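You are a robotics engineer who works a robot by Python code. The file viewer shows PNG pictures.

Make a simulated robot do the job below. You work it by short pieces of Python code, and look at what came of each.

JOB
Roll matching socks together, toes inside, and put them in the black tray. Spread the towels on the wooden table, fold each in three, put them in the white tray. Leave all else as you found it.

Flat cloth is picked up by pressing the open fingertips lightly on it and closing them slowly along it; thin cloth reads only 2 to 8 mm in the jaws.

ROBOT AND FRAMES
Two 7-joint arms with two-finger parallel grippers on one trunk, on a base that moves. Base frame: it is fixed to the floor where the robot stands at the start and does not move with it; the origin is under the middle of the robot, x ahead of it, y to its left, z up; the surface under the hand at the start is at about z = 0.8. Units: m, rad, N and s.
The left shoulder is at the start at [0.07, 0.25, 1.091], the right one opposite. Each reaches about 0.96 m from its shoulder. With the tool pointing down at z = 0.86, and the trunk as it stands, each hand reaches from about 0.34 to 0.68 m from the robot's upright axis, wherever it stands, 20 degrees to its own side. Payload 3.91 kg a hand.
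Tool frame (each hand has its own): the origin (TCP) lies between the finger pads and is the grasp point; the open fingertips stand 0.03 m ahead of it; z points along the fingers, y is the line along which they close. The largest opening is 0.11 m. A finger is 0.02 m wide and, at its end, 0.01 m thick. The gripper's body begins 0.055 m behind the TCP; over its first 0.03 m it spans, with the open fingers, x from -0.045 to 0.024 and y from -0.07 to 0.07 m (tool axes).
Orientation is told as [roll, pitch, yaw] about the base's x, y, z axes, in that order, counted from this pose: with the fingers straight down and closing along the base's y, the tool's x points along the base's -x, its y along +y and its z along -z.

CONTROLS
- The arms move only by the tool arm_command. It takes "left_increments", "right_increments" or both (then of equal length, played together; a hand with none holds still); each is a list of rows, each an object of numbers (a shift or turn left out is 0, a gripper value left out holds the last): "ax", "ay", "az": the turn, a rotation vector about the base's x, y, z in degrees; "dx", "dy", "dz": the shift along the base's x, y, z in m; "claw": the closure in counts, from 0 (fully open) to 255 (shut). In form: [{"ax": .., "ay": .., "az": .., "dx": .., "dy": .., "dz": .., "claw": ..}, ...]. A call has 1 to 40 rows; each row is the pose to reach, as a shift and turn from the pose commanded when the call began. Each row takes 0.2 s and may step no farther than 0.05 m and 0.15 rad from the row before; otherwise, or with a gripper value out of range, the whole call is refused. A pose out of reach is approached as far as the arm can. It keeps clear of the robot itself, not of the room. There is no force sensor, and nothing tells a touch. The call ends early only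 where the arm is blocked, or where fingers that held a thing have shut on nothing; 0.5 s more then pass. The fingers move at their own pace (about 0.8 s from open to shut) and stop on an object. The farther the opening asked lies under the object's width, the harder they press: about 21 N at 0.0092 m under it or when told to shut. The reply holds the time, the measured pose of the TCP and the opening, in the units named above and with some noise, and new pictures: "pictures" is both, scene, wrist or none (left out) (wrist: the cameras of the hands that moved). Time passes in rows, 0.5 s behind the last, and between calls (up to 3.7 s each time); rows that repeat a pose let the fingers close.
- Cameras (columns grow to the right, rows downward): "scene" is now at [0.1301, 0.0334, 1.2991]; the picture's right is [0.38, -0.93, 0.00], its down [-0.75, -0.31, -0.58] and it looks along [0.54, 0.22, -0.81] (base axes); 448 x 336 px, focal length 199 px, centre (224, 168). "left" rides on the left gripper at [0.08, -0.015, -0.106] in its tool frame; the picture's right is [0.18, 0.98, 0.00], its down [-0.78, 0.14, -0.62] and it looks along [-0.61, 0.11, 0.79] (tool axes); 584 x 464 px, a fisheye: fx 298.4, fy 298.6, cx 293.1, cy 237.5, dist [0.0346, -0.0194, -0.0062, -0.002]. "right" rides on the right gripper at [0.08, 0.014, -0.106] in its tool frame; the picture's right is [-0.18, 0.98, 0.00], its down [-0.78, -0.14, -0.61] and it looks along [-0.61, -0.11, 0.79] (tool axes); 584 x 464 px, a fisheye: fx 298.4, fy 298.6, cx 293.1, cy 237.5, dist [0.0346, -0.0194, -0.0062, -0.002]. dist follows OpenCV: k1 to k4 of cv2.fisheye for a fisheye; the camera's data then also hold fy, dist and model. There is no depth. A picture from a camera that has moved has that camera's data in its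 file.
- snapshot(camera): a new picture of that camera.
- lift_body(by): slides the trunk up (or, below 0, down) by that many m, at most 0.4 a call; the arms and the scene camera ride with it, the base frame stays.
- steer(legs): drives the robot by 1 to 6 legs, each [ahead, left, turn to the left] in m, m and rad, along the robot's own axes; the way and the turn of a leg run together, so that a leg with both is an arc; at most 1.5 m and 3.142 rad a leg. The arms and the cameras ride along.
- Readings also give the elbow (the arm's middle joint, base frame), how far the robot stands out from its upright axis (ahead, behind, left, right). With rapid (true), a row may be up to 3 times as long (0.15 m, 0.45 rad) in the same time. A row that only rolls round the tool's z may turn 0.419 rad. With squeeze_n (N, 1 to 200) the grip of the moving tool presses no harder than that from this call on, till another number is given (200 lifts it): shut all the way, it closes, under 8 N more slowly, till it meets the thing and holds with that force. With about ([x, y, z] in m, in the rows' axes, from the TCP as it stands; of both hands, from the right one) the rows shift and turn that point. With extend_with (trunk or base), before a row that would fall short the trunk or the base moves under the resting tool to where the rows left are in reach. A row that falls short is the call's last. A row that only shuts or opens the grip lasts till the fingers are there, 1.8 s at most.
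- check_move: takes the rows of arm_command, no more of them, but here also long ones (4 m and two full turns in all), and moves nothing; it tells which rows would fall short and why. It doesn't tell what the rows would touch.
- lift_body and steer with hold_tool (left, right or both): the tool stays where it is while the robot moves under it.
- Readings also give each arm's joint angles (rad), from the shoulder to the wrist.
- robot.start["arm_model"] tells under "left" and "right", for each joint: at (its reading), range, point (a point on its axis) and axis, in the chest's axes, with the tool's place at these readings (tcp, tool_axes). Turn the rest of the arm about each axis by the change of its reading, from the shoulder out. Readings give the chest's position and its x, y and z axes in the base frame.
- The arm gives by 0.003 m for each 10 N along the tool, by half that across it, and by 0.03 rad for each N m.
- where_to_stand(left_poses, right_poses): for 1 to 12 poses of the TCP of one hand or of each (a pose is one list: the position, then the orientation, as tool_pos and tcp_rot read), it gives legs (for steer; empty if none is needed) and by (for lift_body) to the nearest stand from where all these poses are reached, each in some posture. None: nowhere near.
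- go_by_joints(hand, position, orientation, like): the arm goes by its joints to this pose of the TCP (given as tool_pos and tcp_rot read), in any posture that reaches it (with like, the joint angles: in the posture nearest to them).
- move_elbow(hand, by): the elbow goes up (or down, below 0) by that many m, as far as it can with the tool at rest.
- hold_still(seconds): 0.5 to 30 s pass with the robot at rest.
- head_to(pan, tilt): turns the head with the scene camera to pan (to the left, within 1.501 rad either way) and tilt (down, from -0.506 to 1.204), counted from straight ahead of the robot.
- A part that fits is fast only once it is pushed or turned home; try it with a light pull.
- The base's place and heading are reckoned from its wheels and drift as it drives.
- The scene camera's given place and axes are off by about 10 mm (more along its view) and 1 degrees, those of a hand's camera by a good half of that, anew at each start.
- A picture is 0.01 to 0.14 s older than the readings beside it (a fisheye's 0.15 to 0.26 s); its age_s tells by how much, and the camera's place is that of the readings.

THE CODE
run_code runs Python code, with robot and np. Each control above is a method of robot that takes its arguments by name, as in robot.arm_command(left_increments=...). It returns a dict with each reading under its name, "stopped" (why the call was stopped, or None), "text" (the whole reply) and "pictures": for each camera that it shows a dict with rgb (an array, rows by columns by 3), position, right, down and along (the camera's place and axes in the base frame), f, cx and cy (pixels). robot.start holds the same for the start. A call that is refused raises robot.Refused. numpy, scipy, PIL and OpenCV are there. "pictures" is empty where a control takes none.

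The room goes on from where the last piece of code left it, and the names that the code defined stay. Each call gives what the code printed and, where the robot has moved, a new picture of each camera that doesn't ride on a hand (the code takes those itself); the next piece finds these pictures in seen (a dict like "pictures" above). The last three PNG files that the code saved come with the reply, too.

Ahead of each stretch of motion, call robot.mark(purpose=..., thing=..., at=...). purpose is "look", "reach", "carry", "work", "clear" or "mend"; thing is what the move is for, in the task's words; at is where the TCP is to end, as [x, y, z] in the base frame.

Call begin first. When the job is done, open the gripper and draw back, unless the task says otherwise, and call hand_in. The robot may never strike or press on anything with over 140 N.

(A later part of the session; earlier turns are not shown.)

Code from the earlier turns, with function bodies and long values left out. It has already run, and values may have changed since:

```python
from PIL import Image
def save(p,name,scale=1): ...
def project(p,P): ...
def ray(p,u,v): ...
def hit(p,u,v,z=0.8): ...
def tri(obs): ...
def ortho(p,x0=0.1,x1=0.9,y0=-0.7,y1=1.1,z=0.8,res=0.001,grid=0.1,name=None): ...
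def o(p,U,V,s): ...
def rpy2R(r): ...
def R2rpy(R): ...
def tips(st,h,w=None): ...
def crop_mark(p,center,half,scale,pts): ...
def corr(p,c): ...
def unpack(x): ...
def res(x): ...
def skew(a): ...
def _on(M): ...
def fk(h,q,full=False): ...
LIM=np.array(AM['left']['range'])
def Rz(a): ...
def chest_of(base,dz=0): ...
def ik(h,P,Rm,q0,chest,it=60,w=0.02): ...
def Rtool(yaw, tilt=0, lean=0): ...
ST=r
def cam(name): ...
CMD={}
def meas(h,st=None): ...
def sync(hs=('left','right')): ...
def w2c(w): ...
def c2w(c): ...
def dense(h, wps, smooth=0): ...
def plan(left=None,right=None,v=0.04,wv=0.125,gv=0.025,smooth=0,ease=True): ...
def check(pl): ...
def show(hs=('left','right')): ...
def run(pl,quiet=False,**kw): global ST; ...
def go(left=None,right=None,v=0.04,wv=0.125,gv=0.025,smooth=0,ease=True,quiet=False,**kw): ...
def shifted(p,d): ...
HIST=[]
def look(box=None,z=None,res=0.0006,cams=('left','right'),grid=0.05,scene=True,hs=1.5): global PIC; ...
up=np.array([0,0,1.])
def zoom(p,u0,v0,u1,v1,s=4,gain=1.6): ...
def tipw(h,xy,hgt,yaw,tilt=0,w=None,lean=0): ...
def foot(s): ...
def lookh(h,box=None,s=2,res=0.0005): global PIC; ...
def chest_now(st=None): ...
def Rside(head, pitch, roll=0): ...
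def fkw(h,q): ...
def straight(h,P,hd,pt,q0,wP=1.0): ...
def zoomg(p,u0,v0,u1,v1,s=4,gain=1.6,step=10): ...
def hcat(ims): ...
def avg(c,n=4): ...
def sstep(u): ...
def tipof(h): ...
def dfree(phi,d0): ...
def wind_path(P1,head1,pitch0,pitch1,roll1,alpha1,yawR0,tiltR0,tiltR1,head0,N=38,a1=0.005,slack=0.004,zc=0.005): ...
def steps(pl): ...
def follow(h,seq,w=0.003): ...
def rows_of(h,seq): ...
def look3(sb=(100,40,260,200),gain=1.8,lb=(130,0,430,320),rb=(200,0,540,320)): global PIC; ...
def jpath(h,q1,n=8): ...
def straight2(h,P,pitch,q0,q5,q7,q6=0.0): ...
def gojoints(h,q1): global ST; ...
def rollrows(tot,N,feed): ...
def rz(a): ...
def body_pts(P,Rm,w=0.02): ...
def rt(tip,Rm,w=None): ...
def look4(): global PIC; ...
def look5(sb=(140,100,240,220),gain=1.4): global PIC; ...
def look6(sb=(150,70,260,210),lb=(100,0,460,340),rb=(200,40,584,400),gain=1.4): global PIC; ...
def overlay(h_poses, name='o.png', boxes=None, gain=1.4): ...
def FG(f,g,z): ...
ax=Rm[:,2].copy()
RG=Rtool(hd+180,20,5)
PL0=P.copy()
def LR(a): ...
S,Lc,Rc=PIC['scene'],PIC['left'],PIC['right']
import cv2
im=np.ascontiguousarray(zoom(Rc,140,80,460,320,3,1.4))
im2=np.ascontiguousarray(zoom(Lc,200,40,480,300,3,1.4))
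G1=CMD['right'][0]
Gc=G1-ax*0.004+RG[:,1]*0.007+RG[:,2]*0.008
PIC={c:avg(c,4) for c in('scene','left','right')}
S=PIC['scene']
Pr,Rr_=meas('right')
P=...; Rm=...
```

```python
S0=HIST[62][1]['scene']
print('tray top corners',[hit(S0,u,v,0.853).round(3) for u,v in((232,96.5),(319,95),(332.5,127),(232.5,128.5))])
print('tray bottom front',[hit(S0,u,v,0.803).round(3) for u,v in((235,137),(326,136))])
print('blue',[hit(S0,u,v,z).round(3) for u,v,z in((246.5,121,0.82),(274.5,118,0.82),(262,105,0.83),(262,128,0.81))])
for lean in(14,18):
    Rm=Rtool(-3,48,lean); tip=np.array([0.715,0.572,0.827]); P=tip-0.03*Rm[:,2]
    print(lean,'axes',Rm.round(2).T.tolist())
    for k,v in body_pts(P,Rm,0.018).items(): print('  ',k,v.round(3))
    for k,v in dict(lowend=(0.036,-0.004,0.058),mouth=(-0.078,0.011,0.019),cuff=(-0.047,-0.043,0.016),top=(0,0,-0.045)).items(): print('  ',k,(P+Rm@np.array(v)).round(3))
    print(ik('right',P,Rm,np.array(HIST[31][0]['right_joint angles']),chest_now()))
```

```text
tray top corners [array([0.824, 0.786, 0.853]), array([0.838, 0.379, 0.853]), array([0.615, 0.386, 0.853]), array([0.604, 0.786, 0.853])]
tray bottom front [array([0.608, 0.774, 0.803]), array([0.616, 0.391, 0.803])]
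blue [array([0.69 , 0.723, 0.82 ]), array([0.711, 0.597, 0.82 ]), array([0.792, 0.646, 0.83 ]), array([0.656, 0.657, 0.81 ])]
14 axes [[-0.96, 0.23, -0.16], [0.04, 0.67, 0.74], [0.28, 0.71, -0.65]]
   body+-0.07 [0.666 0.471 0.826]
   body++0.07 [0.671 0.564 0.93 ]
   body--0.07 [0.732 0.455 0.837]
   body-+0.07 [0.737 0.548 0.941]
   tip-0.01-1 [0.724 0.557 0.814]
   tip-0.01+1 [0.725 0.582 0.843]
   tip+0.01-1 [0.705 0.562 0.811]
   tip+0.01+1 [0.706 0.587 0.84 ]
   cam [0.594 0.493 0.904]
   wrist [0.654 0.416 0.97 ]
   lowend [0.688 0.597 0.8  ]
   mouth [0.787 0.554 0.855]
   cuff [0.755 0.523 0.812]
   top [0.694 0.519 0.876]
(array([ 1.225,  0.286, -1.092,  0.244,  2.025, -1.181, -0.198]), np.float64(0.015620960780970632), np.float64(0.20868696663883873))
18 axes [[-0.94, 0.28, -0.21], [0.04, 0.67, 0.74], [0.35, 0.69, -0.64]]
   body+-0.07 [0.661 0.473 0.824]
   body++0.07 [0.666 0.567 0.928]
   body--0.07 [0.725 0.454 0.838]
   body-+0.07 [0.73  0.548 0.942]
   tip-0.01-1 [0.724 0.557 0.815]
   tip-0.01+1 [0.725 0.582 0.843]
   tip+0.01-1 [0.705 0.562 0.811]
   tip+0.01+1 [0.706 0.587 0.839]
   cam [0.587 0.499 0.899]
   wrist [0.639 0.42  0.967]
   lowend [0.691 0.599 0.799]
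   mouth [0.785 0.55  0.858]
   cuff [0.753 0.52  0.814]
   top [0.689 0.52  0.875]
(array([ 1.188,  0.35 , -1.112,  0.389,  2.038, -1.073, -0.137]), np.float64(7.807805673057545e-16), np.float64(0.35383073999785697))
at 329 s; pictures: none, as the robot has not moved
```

```python
print(LIM.T, ST['trunk travel left (down, up)'],ST['stands out'])
qd={'left':np.array([1.2,0.9,-1.5,2.2,1.2,-1.45,-0.9]),'right':np.array([1.2,0.9,-1.5,2.2,1.2,-1.45,-0.9])}
print([ (np.round(s['right_joint angles'],2).tolist(),np.round(s['right_tool_pos'],2).tolist(),np.round(s['right_tcp_rot'],2).tolist()) for s,_ in (HIST[4],HIST[34])])
def best_ik(h,P,Rm,chest,seeds):
    out=[]
    for q0 in seeds:
        q,e,m=ik(h,P,Rm,np.array(q0,float),chest)
        out.append((e>0.002,-m,q,e))
    out.sort(key=lambda t:(t[0],t[1])); return out[0][2],out[0][3],-out[0][1]
seeds=[[1.2,0.9,-1.5,2.2,1.2,-1.45,q7] for q7 in(-1.5,0,1.5)]+[[1.5,0.5,-1.5,1.3,1.5,-1.4,q7] for q7 in(-1.5,0,1.5)]
for bx in(-0.15,-0.10,-0.05):
  for dz in(0.1,0.2):
    ch=chest_of((bx,0.11,0),dz); row=[]
    for name,x,z,Rm in(('near',0.235,0.80,Rtool(90,0)),('lay1',0.40,0.82,Rtool(90,35)),('far',0.54,0.80,Rtool(90,0)),('lay2',0.38,0.82,Rtool(90,-35)),('pick',0.39,0.8,Rtool(0,0)),('tray1',0.67,0.82,Rtool(0,0,10)),('tray2',0.79,0.82,Rtool(0,0,25))):
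        P=np.array([x,0.0,z])-0.03*Rm[:,2]
        q,e,m=best_ik('right',P,Rm,ch,seeds); row.append('%s e%.3f m%.2f'%(name,e,m))
    print(bx,dz,' | '.join(row))
```

```text
[[-1.152 -0.401 -2.566  0.035 -2.862 -2.007 -3.002]
 [ 2.967  2.566  2.566  2.513  2.862  2.007  3.002]] [-0.624, 0.316] [0.68, 0.29, 0.63, 0.46]
[([1.33, -0.1, -1.63, 0.97, 1.39, -1.4, -0.47], [0.49, 0.94, 0.84], [-0.0, -0.0, 1.57]), ([1.5, 0.93, -1.92, 1.23, 1.68, -1.17, -1.28], [0.51, 0.33, 0.83], [0.0, -0.0, 1.57])]
-0.15 0.1 near e0.000 m0.31 | lay1 e0.000 m0.34 | far e0.000 m0.65 | lay2 e0.000 m0.38 | pick e0.000 m0.63 | tray1 e0.000 m0.53 | tray2 e0.042 m0.31
-0.15 0.2 near e0.000 m0.47 | lay1 e0.000 m0.39 | far e0.000 m0.69 | lay2 e0.000 m0.56 | pick e0.000 m0.73 | tray1 e0.000 m0.23 | tray2 e0.067 m0.36
-0.1 0.1 near e0.000 m0.19 | lay1 e0.000 m0.39 | far e0.000 m0.65 | lay2 e0.000 m0.26 | pick e0.000 m0.59 | tray1 e0.000 m0.68 | tray2 e0.000 m0.41
-0.1 0.2 near e0.000 m0.37 | lay1 e0.000 m0.44 | far e0.000 m0.77 | lay2 e0.000 m0.45 | pick e0.000 m0.72 | tray1 e0.000 m0.60 | tray2 e0.021 m0.31
-0.05 0.1 near e0.000 m0.08 | lay1 e0.000 m0.43 | far e0.000 m0.65 | lay2 e0.000 m0.15 | pick e0.000 m0.45 | tray1 e0.000 m0.72 | tray2 e0.000 m0.63
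-0.05 0.2 near e0.000 m0.27 | lay1 e0.000 m0.48 | far e0.000 m0.76 | lay2 e0.000 m0.35 | pick e0.000 m0.61 | tray1 e0.000 m0.72 | tray2 e0.000 m0.53
at 329 s; pictures: none, as the robot has not moved
```

```python
b=np.array(ST['robot x, y, heading']); PT=np.array([b[0]+0.36,b[1]+0.23,0.97]); RT=Rtool(-90,0)
q1,e,m=ik('left',PT,RT,np.array([1.3,0.9,-1.5,2.2,1.2,-1.45,-1.1]),chest_now()); print(q1,e,m)
jpath('left',q1)
q0=np.array(ST['left_joint angles'])
print(min(min(v[2] for v in body_pts(*fkw('left',q0+(q1-q0)*u)[:2]).values()) for u in np.linspace(0,1,20)))
```

```text
[ 1.452  1.083 -1.55   2.464  1.47  -1.56  -0.194] 5.294137154107868e-16 0.049699065959473376
[0. 0. 0.] head -76 pitch 6 roll 0 elbow [0.17 1.36 1.27]
[-0.005  0.001  0.043] head -73 pitch -8 roll -41 elbow [0.17 1.36 1.25]
[0.015 0.021 0.073] head -61 pitch -18 roll -80 elbow [0.16 1.37 1.24]
[0.046 0.056 0.073] head -42 pitch -18 roll -118 elbow [0.16 1.37 1.22]
[0.069 0.097 0.037] head -26 pitch -7 roll -152 elbow [0.15 1.38 1.21]
[ 0.065  0.133 -0.027] head -15 pitch 13 roll -183 elbow [0.15 1.38 1.2 ]
[ 0.023  0.16  -0.098] head -9 pitch 37 roll -210 elbow [0.14 1.39 1.19]
[-0.056  0.176 -0.152] head -6 pitch 63 roll -232 elbow [0.13 1.39 1.18]
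[-0.156  0.189 -0.171] head -161 pitch 90 roll -248 elbow [0.12 1.4  1.17]
0.9396888258314474
at 329 s; pictures: none, as the robot has not moved
```

```python
PT=np.array([b[0]+0.42,b[1]+0.24,0.94])
q1,e,m=ik('left',PT,RT,np.array([1.3,0.9,-1.5,2.2,1.2,-1.45,-0.5]),chest_now()); print(q1,e,m)
robot.mark(purpose='clear',thing='rolled orange socks: left hand away',at=[float(x) for x in PT])
gojoints('left',q1)
robot.mark(purpose='carry',thing='rolled orange socks to the black tray',at=[0.73,0.535,0.85])
ST=robot.steer(legs=[[0.085,-0.21,0.0]]); sync(); show()
print(ST['stopped'],ST['robot x, y, heading'])
PIC={c:avg(c,3) for c in('scene','left','right')}; HIST.append((ST,PIC))
Image.fromarray(zoomg(PIC['scene'],0,0,448,336,3,1.2,40)).save('s.png')
```

```text
[ 1.408  1.048 -1.574  2.282  1.414 -1.513 -0.336] 2.9403811588130814e-16 0.2314149338655649
stopped None took 5.699999999999989
left [0.275 1.052 0.938] err [0. 0. 0.] rot err 0.000 w 0.0147 q [ 1.38  1.05 -1.55  2.28  1.4  -1.52 -0.33]
left [0.361 0.838 0.938] err [0. 0. 0.] rot err 0.000 w 0.0147 q [ 1.38  1.05 -1.55  2.28  1.4  -1.52 -0.33]
right [0.486 0.535 1.123] err [0. 0. 0.] rot err 0.000 w 0.0181 q [ 1.87  0.39 -1.7   1.52  2.17 -1.72 -0.66]
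None [-0.0617, 0.589, 0.005]
at 337 s; pictures: scene, s.png
```

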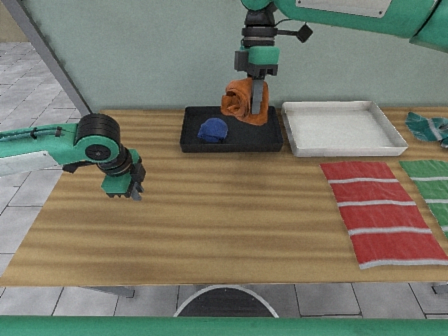

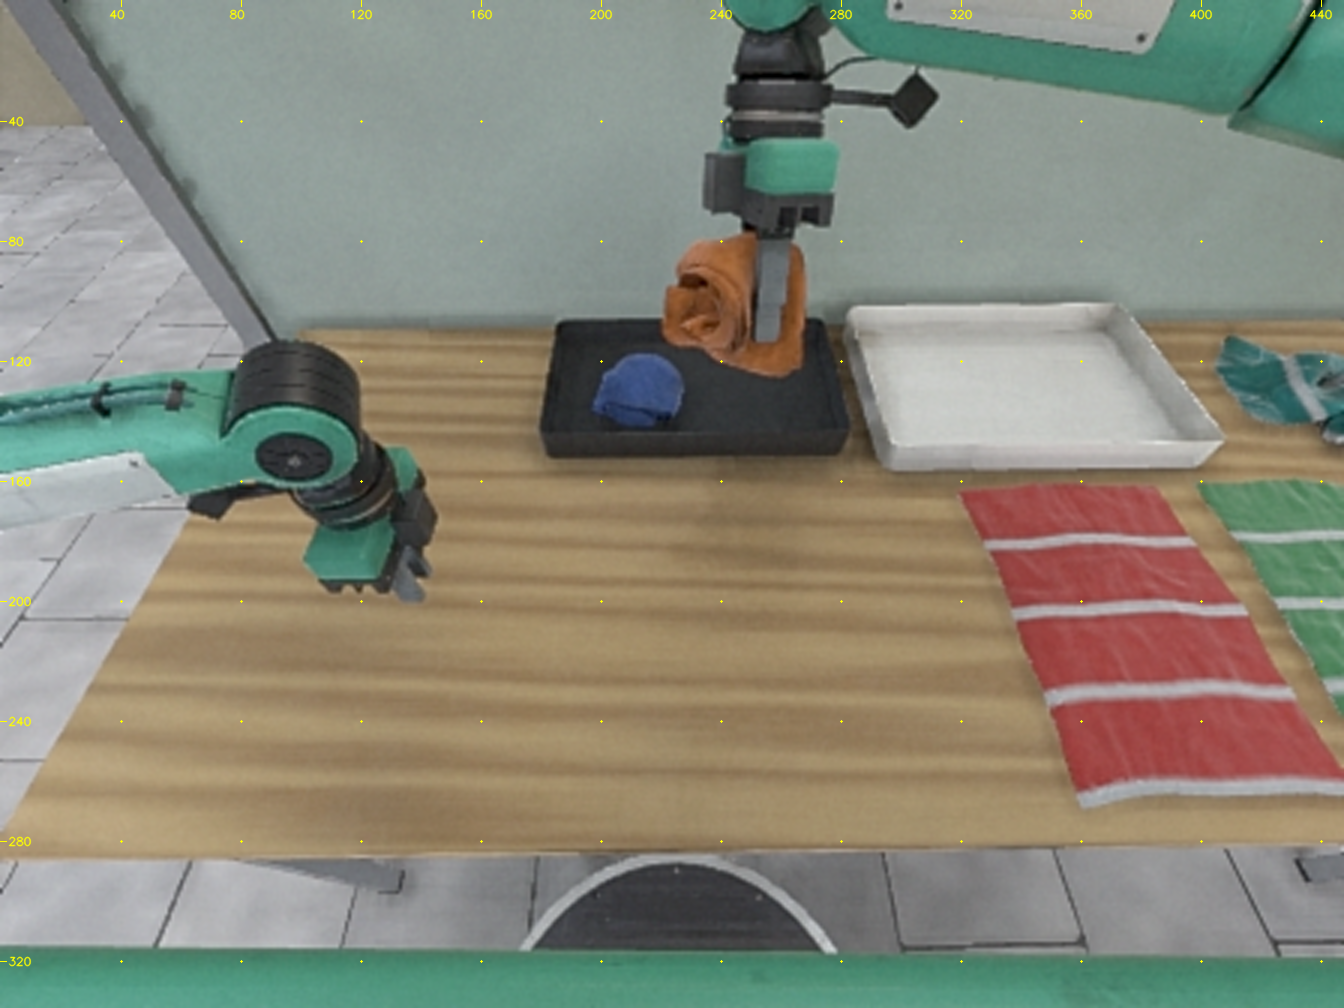

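```python
S0=PIC['scene']
print('tray top corners',[hit(S0,u,v,0.853).round(3) for u,v in((185,106.5),(274,106),(283,143),(179.5,143.5))])
print('tray bottom front',[hit(S0,u,v,0.803).round(3) for u,v in((182,151.5),(280,151))])
print('blue',[hit(S0,u,v,z).round(3) for u,v,z in((197,135,0.82),(227.5,128,0.82),(215,117,0.83),(214,142,0.81))])
Rp=Rtool(-6,47,8); tip=np.array([0.735,0.548,0.828]); P=tip-0.03*Rp[:,2]
for k,v in body_pts(P,Rp,0.018).items(): print('  ',k,v.round(3))
for k,v in dict(lowend=(0.036,-0.004,0.058),mouth=(-0.078,0.011,0.019),cuff=(-0.047,-0.043,0.016),top=(0,0,-0.045)).items(): print('  ',k,(P+Rp@np.array(v)).round(3))
W=[(np.array([0.62,0.53,1.04]),Rtool(45,35,7),0.0),(P+np.array([-0.01,0.012,0.09]),Rtool(0,44,8),0.0),(P+np.array([0,0.008,0.025]),Rp,0.0)]
pl=plan(right=W,v=0.04,smooth=8); print(len(pl['right']),check(pl)); print(follow('right',pl['right'])[::3].round(2))
```

```text
tray top corners [array([0.832, 0.782, 0.853]), array([0.839, 0.388, 0.853]), array([0.612, 0.385, 0.853]), array([0.605, 0.773, 0.853])]
tray bottom front [array([0.61 , 0.773, 0.803]), array([0.617, 0.385, 0.803])]
blue [array([0.686, 0.719, 0.82 ]), array([0.73 , 0.593, 0.82 ]), array([0.79 , 0.648, 0.83 ]), array([0.657, 0.648, 0.81 ])]
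   body+-0.07 [0.688 0.445 0.832]
   body++0.07 [0.698 0.54  0.934]
   body--0.07 [0.756 0.431 0.838]
   body-+0.07 [0.766 0.526 0.941]
   tip-0.01-1 [0.743 0.533 0.815]
   tip-0.01+1 [0.746 0.559 0.843]
   tip+0.01-1 [0.724 0.537 0.813]
   tip+0.01+1 [0.727 0.563 0.841]
   cam [0.622 0.467 0.914]
   wrist [0.688 0.393 0.977]
   lowend [0.706 0.572 0.803]
   mouth [0.809 0.532 0.851]
   cuff [0.775 0.499 0.81 ]
   top [0.719 0.495 0.879]
18 every row is in reach
[[ 1.86  0.38 -1.71  1.48  2.18 -1.71 -0.64  0.  ]
 [ 1.79  0.39 -1.74  1.33  2.25 -1.62 -0.46  0.  ]
 [ 1.71  0.38 -1.74  1.18  2.3  -1.52 -0.26  0.  ]
 [ 1.64  0.39 -1.73  1.08  2.33 -1.37 -0.06  0.  ]
 [ 1.55  0.39 -1.72  1.03  2.31 -1.11  0.14  0.  ]
 [ 1.47  0.38 -1.73  0.99  2.28 -0.85  0.36  0.  ]]
at 337 s; pictures: scene
```

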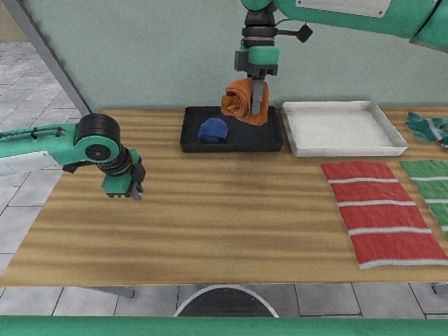

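```python
tip=np.array([0.735,0.553,0.828]); PP=tip-0.03*Rp[:,2]
W=[(np.array([0.62,0.53,1.04]),Rtool(45,35,7),0.0),(PP+np.array([-0.01,0.010,0.09]),Rtool(0,44,8),0.0),(PP+np.array([0,0.006,0.022]),Rp,0.0)]
pl=plan(right=W,v=0.04,smooth=8)
robot.mark(purpose='carry',thing='rolled orange socks to the black tray',at=[float(x) for x in PP])
run(pl)
look6(sb=(180,80,290,170),lb=(0,0,584,464),rb=(120,40,500,400),gain=1.8)
```

```text
right [0.729 0.537 0.87 ] err [ 0.001 -0.    -0.   ] rot err 0.004 w 0.0178 q [ 1.38  0.36 -1.76  0.94  2.36 -0.71  0.3 ]
at 342 s; pictures: scene, s.png, h.png
```

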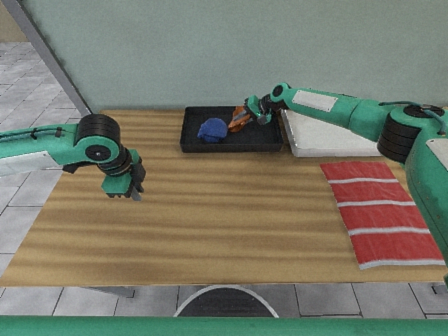

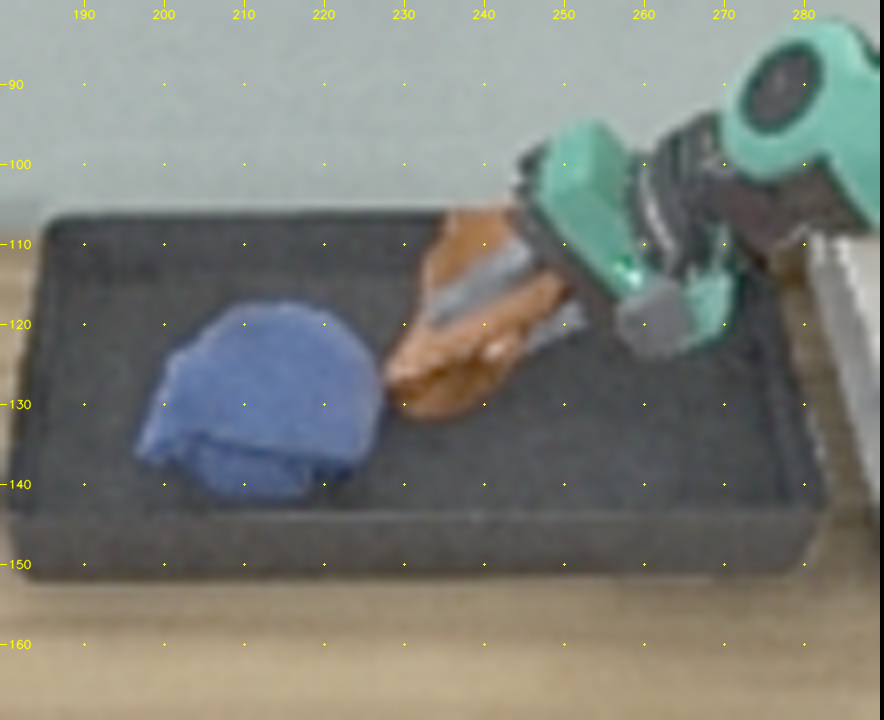

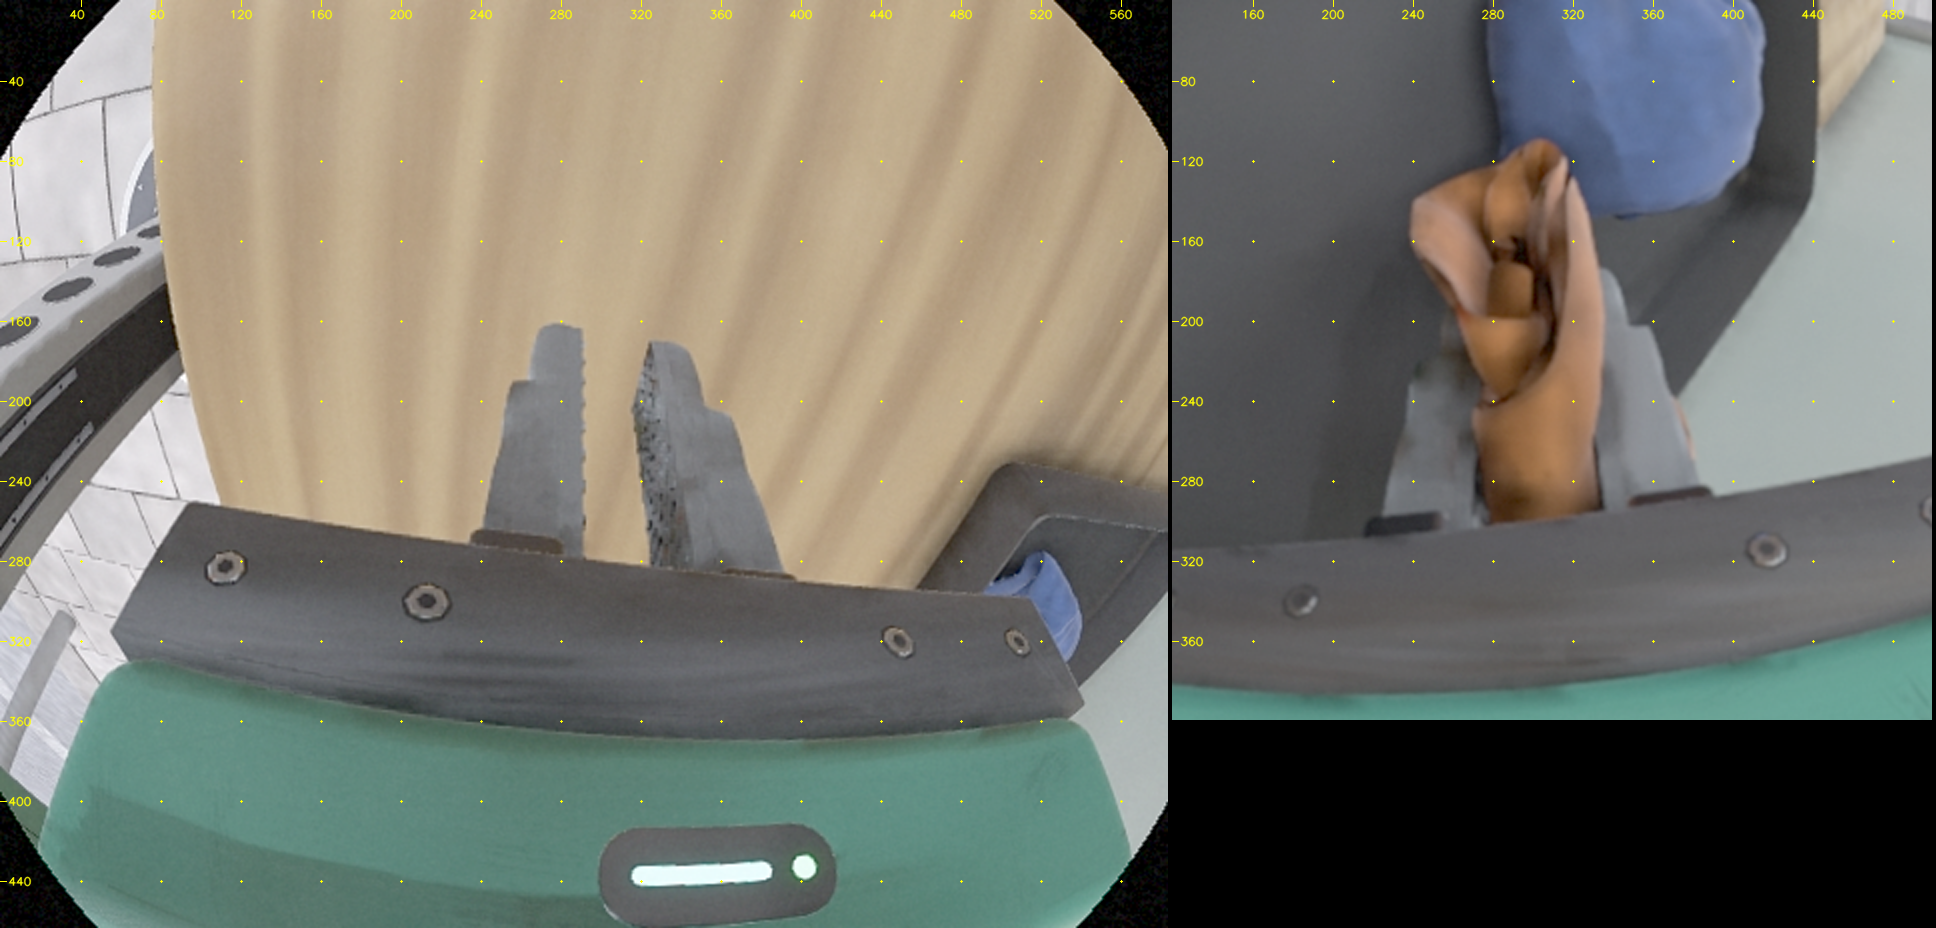

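```python
P0=np.array([0.735,0.549,0.825])-0.03*Rp[:,2]; yv=Rp[:,1]
seq=[(CMD['right'][0]*0.6+P0*0.4,Rp,0.0),(CMD['right'][0]*0.15+P0*0.85,Rp,0.0),(P0,Rp,0.0),(P0+yv*0.005,Rp,0.028),(P0+yv*0.012,Rp,0.042),(P0+yv*0.019,Rp,0.056),(P0+yv*0.022,Rp,0.062)]
run({'right':seq})
look6(sb=(180,80,290,170),lb=(440,200,584,380),rb=(120,40,500,400),gain=1.8)
```

```text
right [0.73  0.542 0.861] err [-0. -0. -0.] rot err 0.007 w 0.0619 q [ 1.37  0.34 -1.77  0.91  2.37 -0.71  0.28]
at 344 s; pictures: scene, s.png, h.png
```

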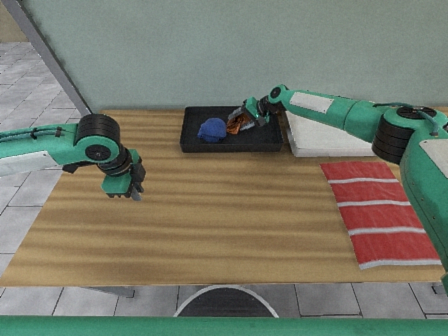

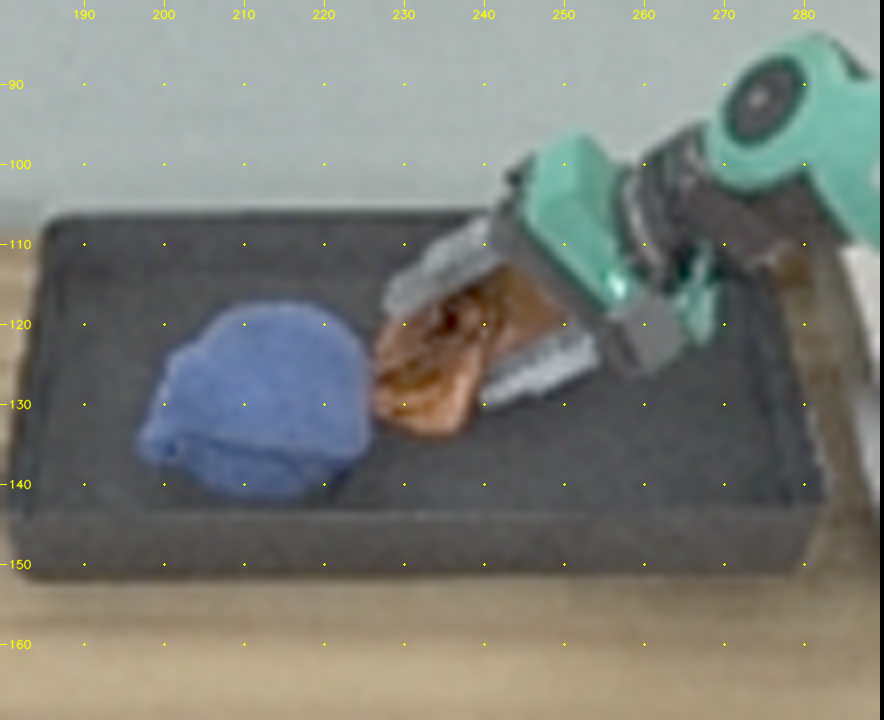

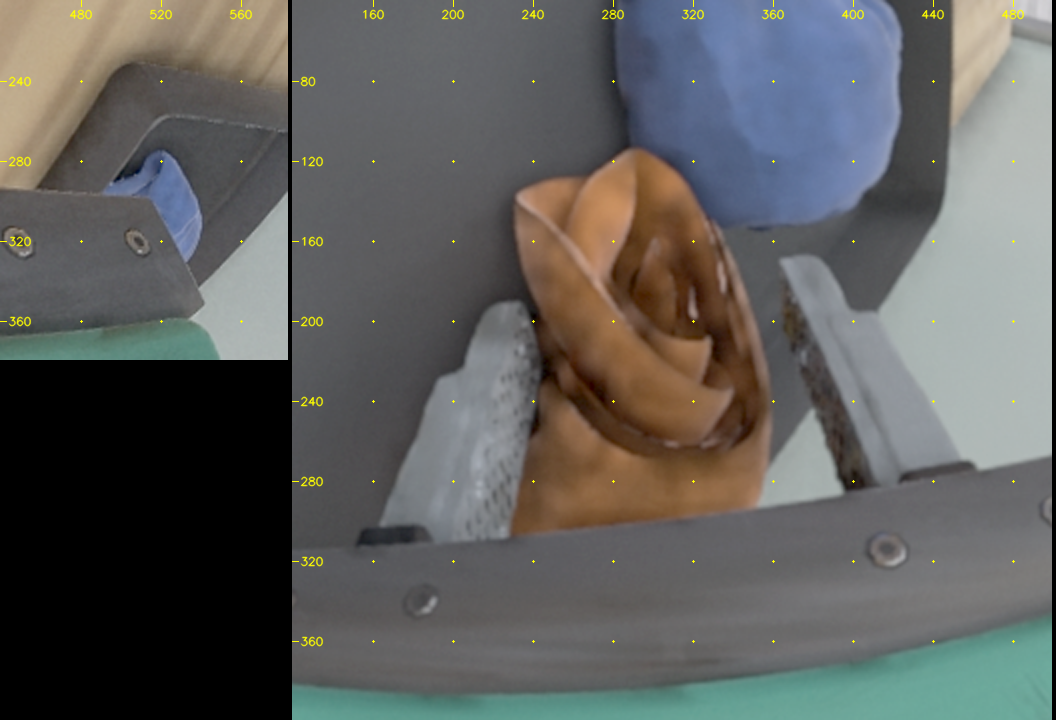

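```python
P0=CMD['right'][0]; xh=Rp[:,0]*np.array([1,1,0]); xh/=np.linalg.norm(xh)
W=[(P0+xh*0.022+up*0.002,Rp,0.062),(P0+xh*0.04-Rp[:,2]*0.02+up*0.008,Rp,0.062),(P0+xh*0.085-Rp[:,2]*0.06+up*0.06,Rtool(6,40,7),0.055)]
pl=plan(right=W,v=0.02,smooth=5); print(len(pl['right']),check(pl))
robot.mark(purpose='clear',thing='rolled orange socks in the black tray',at=[float(x) for x in W[-1][0]])
run(pl)
look6(sb=(180,80,290,170),lb=(440,200,584,380),rb=(100,20,500,380),gain=1.8)
```

```text
9 every row is in reach
right [0.634 0.516 0.961] err [-0.    -0.001 -0.001] rot err 0.002 w 0.0559 q [ 1.65  0.55 -1.91  1.38  2.3  -0.8   0.43]
at 347 s; pictures: scene, s.png, h.png
```

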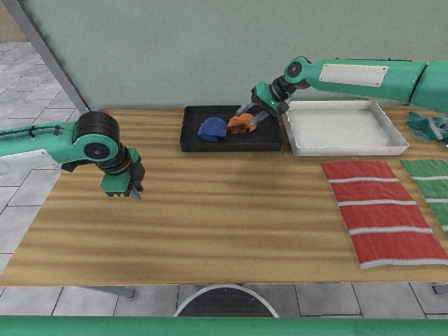

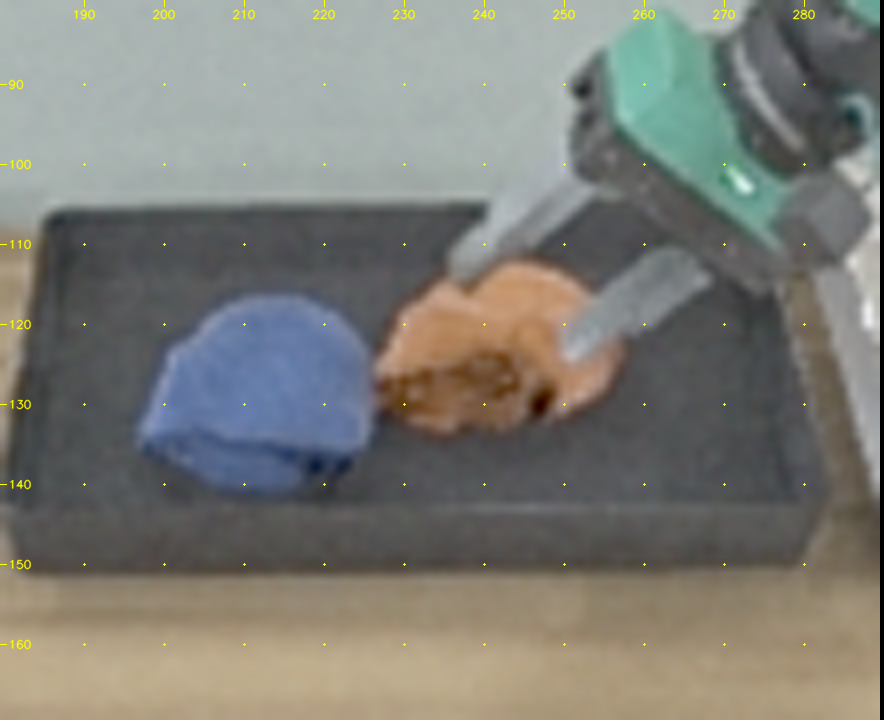

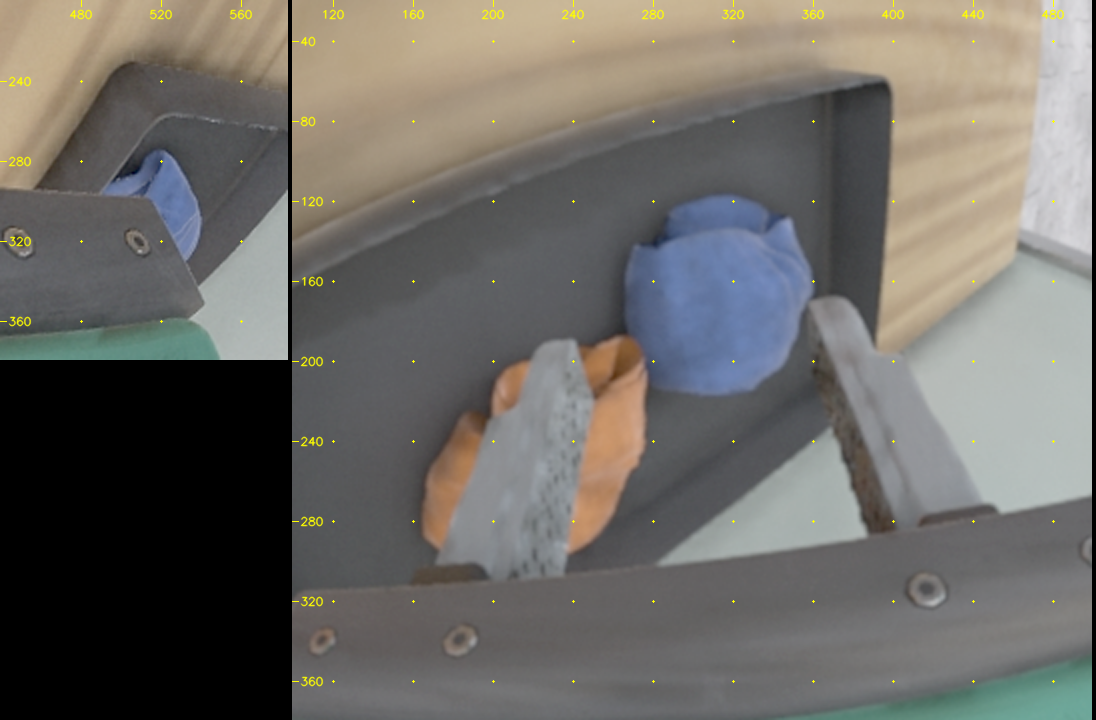

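```python
b=np.array(ST['robot x, y, heading']); PT=np.array([b[0]+0.42,b[1]-0.24,0.94])
pl=plan(right=[(np.array([0.56,0.46,0.975]),Rtool(30,27,5),0.055),(PT,Rtool(90,0),0.05)],v=0.04,smooth=8)
n=len(pl['right']); print(n,check(pl))
# which row shows the roll best in the wrist camera?
X=np.array([[0.74,0.53,0.83]])
for i,(P,Rm,w) in enumerate(pl['right']):
    d=Rm.T@(X[0]-P)-np.array([0.08,0.014,-0.106]); v=np.array([[-0.18,0.98,0],[-0.78,-0.14,-0.61],[-0.61,-0.11,0.79]])@d
    th=np.arctan2(np.hypot(v[0],v[1]),v[2]); print(i,(np.array([293,237])+298*th*v[:2]/np.hypot(v[0],v[1])).round(),np.linalg.norm(d).round(2))
```

```text
15 every row is in reach
0 [233. 255.] 0.3
1 [240. 264.] 0.32
2 [245. 275.] 0.34
3 [247. 288.] 0.36
4 [246. 304.] 0.38
5 [236. 313.] 0.39
6 [224. 322.] 0.4
7 [209. 331.] 0.42
8 [192. 337.] 0.43
9 [174. 341.] 0.45
10 [153. 341.] 0.46
11 [132. 339.] 0.48
12 [110. 333.] 0.5
13 [ 88. 324.] 0.51
14 [ 77. 317.] 0.52
at 347 s; pictures: scene
```

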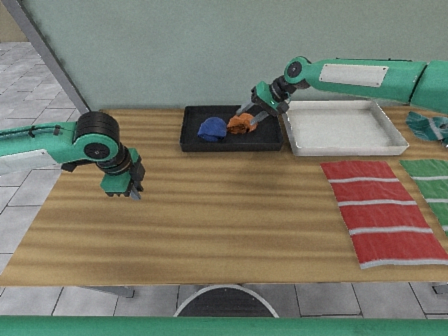

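```python
robot.mark(purpose='clear',thing='rolled orange socks in the black tray',at=[float(x) for x in PT])
run(pl)
PIC={c:avg(c,6 if c=='scene' else 2) for c in('scene','left','right')}; HIST.append((ST,PIC))
Image.fromarray(zoomg(PIC['scene'],185,98,275,152,18,1.7,10)).save('s.png')
Image.fromarray(hcat([zoomg(PIC['right'],0,0,584,464,2,1.3,40)])).save('h.png')
```

```text
right [0.359 0.348 0.94 ] err [ 0.001 -0.001  0.   ] rot err 0.004 w 0.05 q [ 1.94  0.97 -2.18  2.3   1.52 -1.21 -0.29]
at 350 s; pictures: scene, s.png, h.png
```

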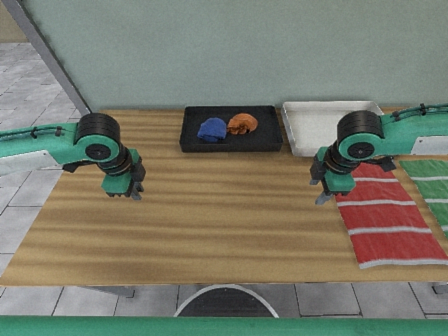

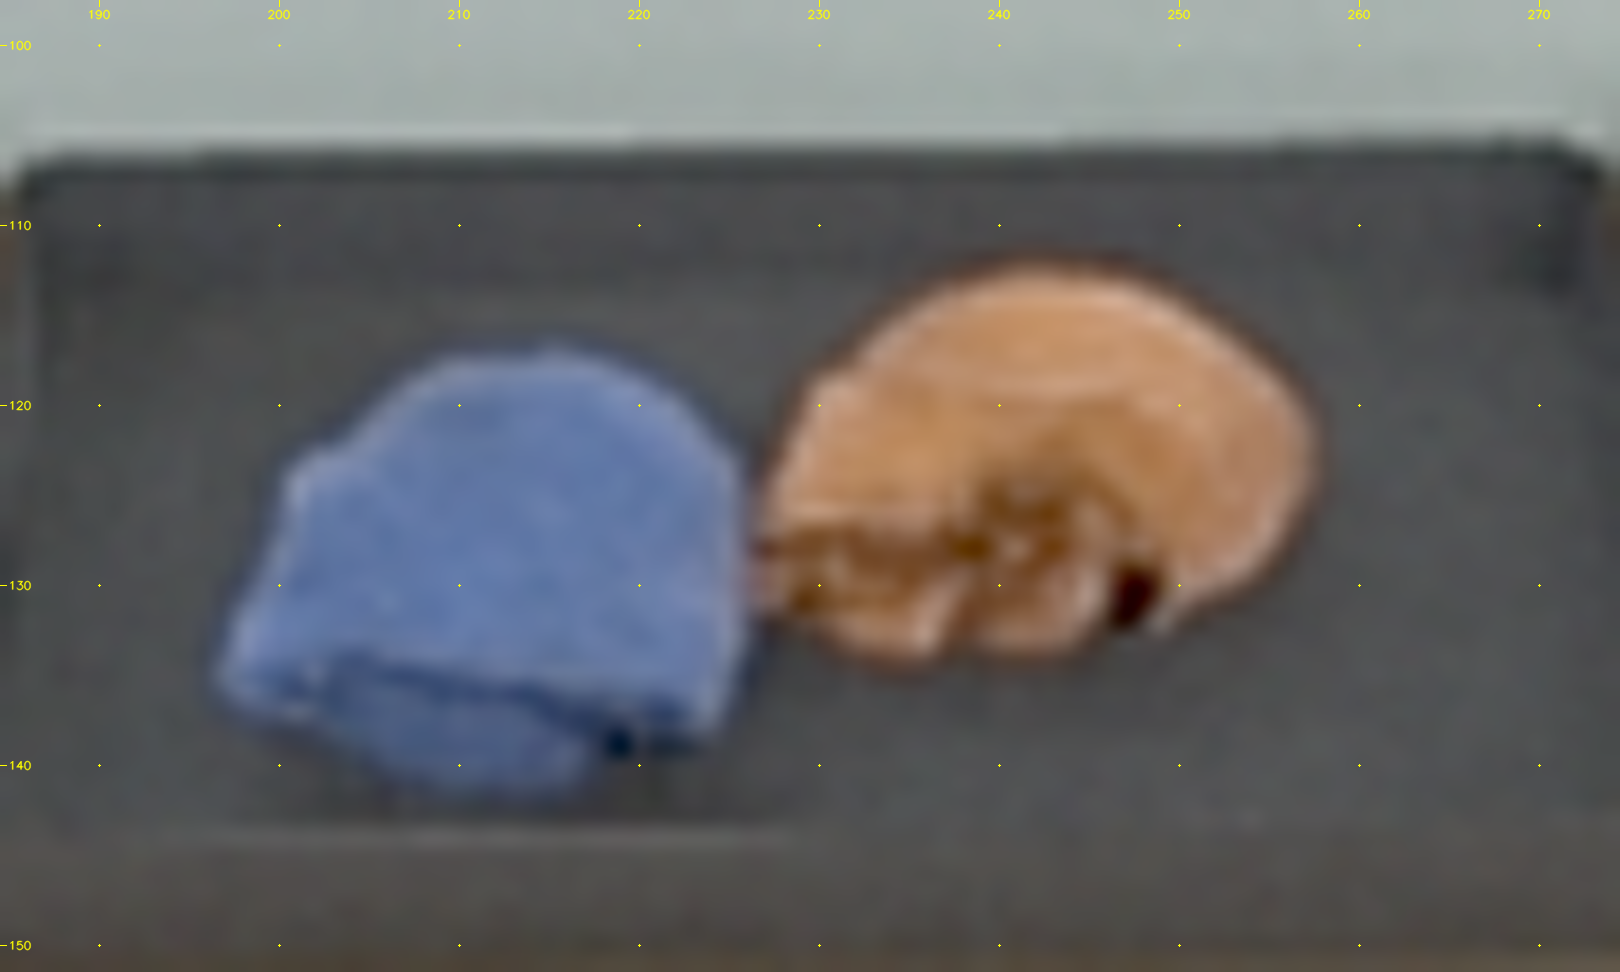

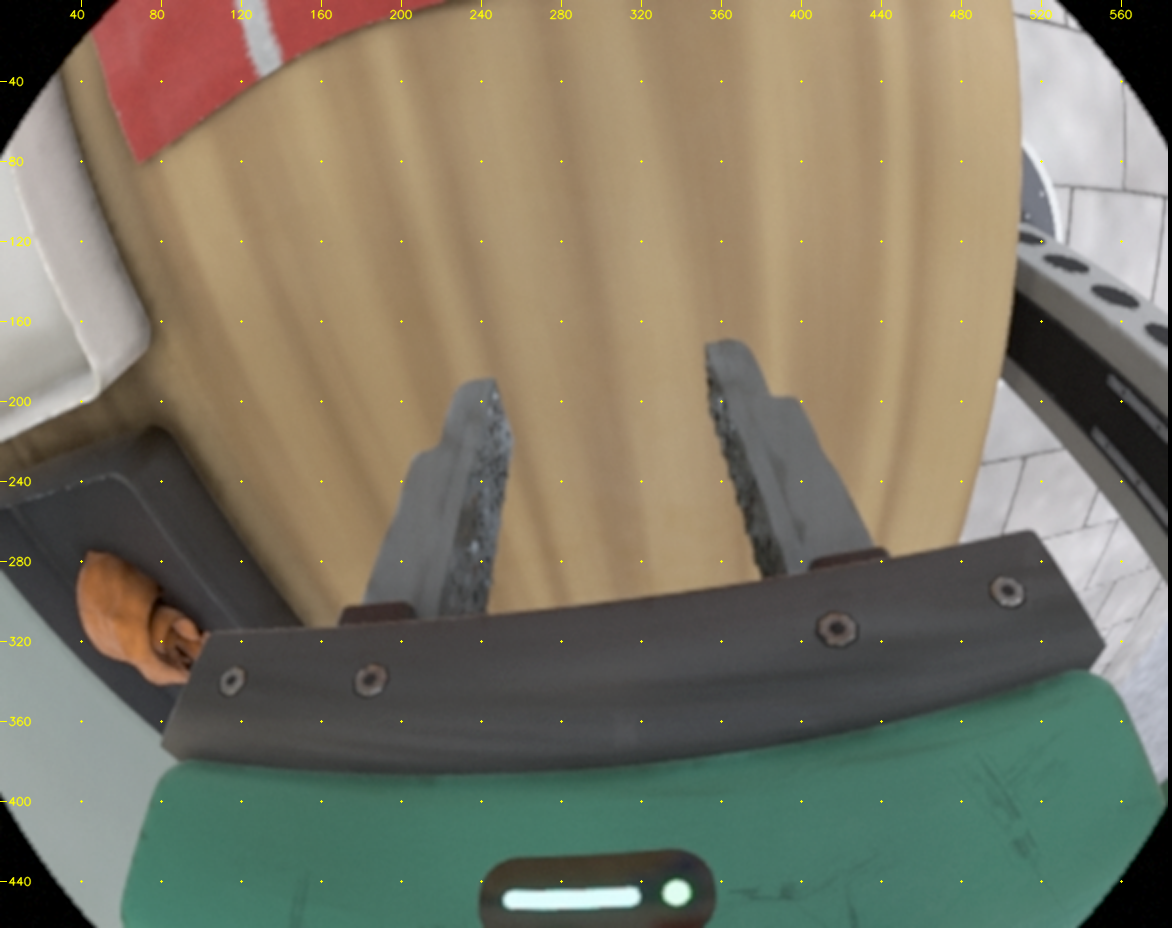

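```python
Rc=avg('right',6)
im=zoomg(Rc,25,260,125,355,10,1.6,10)
Image.fromarray(hcat([im,zoomg(HIST[-2][1]['right'],150,170,300,310,6,1.7,20)])).save('h.png')
S0=PIC['scene']
print([hit(S0,u,v,z).round(3) for u,v,z in((226.5,130,0.82),(257.5,122,0.825),(243,112.5,0.845),(236,134,0.808),(249,132,0.808))])
print(tri([(S0,249.5,132),(Rc,78,296)]), tri([(S0,257.5,122),(Rc,45,276)]))
```

```text
[array([0.717, 0.597, 0.82 ]), array([0.763, 0.463, 0.825]), array([0.801, 0.526, 0.845]), array([0.706, 0.556, 0.808]), array([0.718, 0.501, 0.808])]
(array([0.716, 0.5  , 0.807]), [0.002722663049141558, 0.002722663049141281]) (array([0.781, 0.461, 0.799]), [0.008575414516527128, 0.008575414516527057])
at 350 s; pictures: h.png
```

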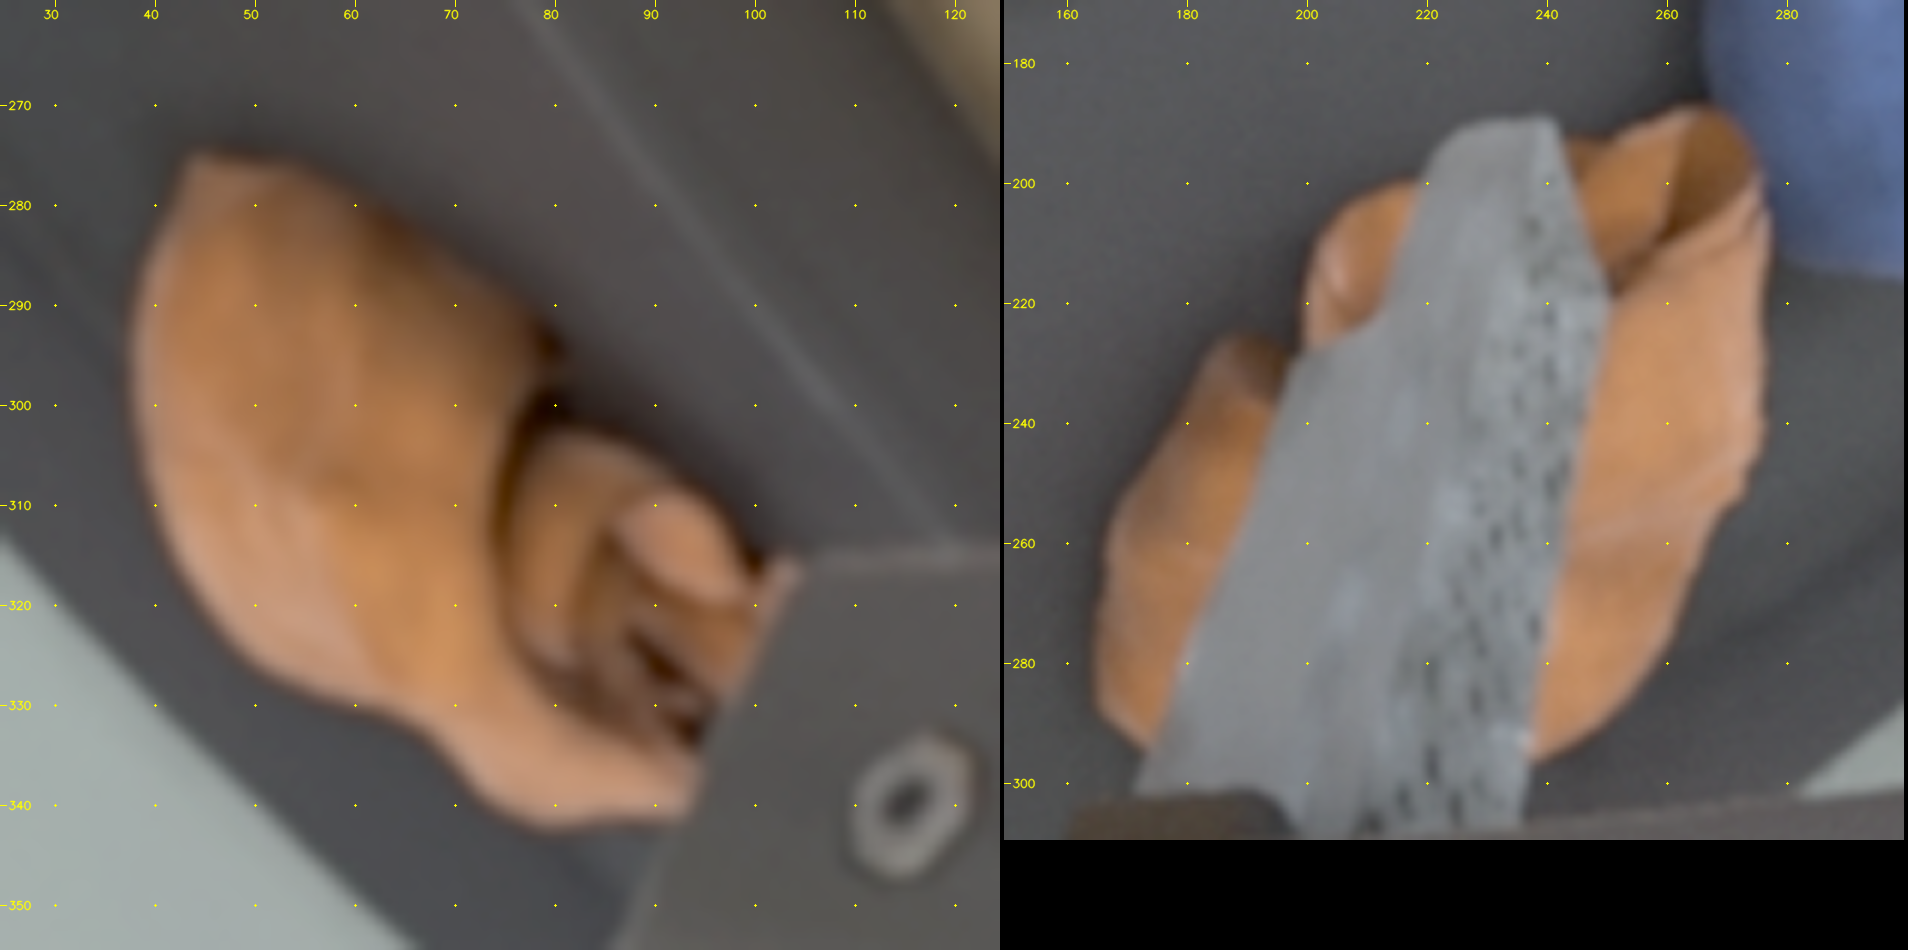

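```python
S0=HIST[-4][1]['scene'] if False else [p for s,p in HIST if abs(s['time']-337)<1.5][0]['scene']
print('red',[hit(S0,u,v,0.803).round(3) for u,v in((360.5,268.5),(320,163.5),(385.5,162),(447,263.5))])
print('white top',[hit(S0,u,v,0.853).round(3) for u,v in((281.5,102),(372.5,101),(408,146),(296.5,148))])
b=np.array(ST['robot x, y, heading'])
robot.mark(purpose='reach',thing='red towel',at=[0.24,0.215,0.84])
dy=0.11-b[1]; dx=-0.06-b[0]; c,s=np.cos(b[2]),np.sin(b[2])
ST=robot.steer(legs=[[float(c*dx+s*dy),float(-s*dx+c*dy),float(-b[2])]]); sync()
print(ST['stopped'],ST['robot x, y, heading'])
ST=robot.lift_body(by=0.10); sync(); show(); print(ST['chest position'])
PIC={c:avg(c,4 if c=='scene' else 2) for c in('scene','left','right')}; HIST.append((ST,PIC))
Image.fromarray(zoomg(PIC['scene'],0,0,448,336,3,1.1,40)).save('s.png')
```

```text
red [array([0.197, 0.235, 0.803]), array([0.555, 0.244, 0.803]), array([ 0.565, -0.004,  0.803]), array([ 0.213, -0.003,  0.803])]
white top [array([0.869, 0.35 , 0.853]), array([ 0.879, -0.061,  0.853]), array([ 0.601, -0.071,  0.853]), array([0.587, 0.34 , 0.853])]
None [-0.0642, 0.101, -0.002]
left [0.365 0.34  1.038] err [0. 0. 0.] rot err 0.000 w 0.0147 q [ 1.39  1.05 -1.55  2.28  1.41 -1.52 -0.34]
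right [ 0.355 -0.148  1.039] err [0. 0. 0.] rot err 0.000 w 0.05 q [ 1.94  0.97 -2.18  2.3   1.52 -1.21 -0.29]
[-0.0601, 0.1006, 1.2876]
at 355 s; pictures: scene, s.png
```

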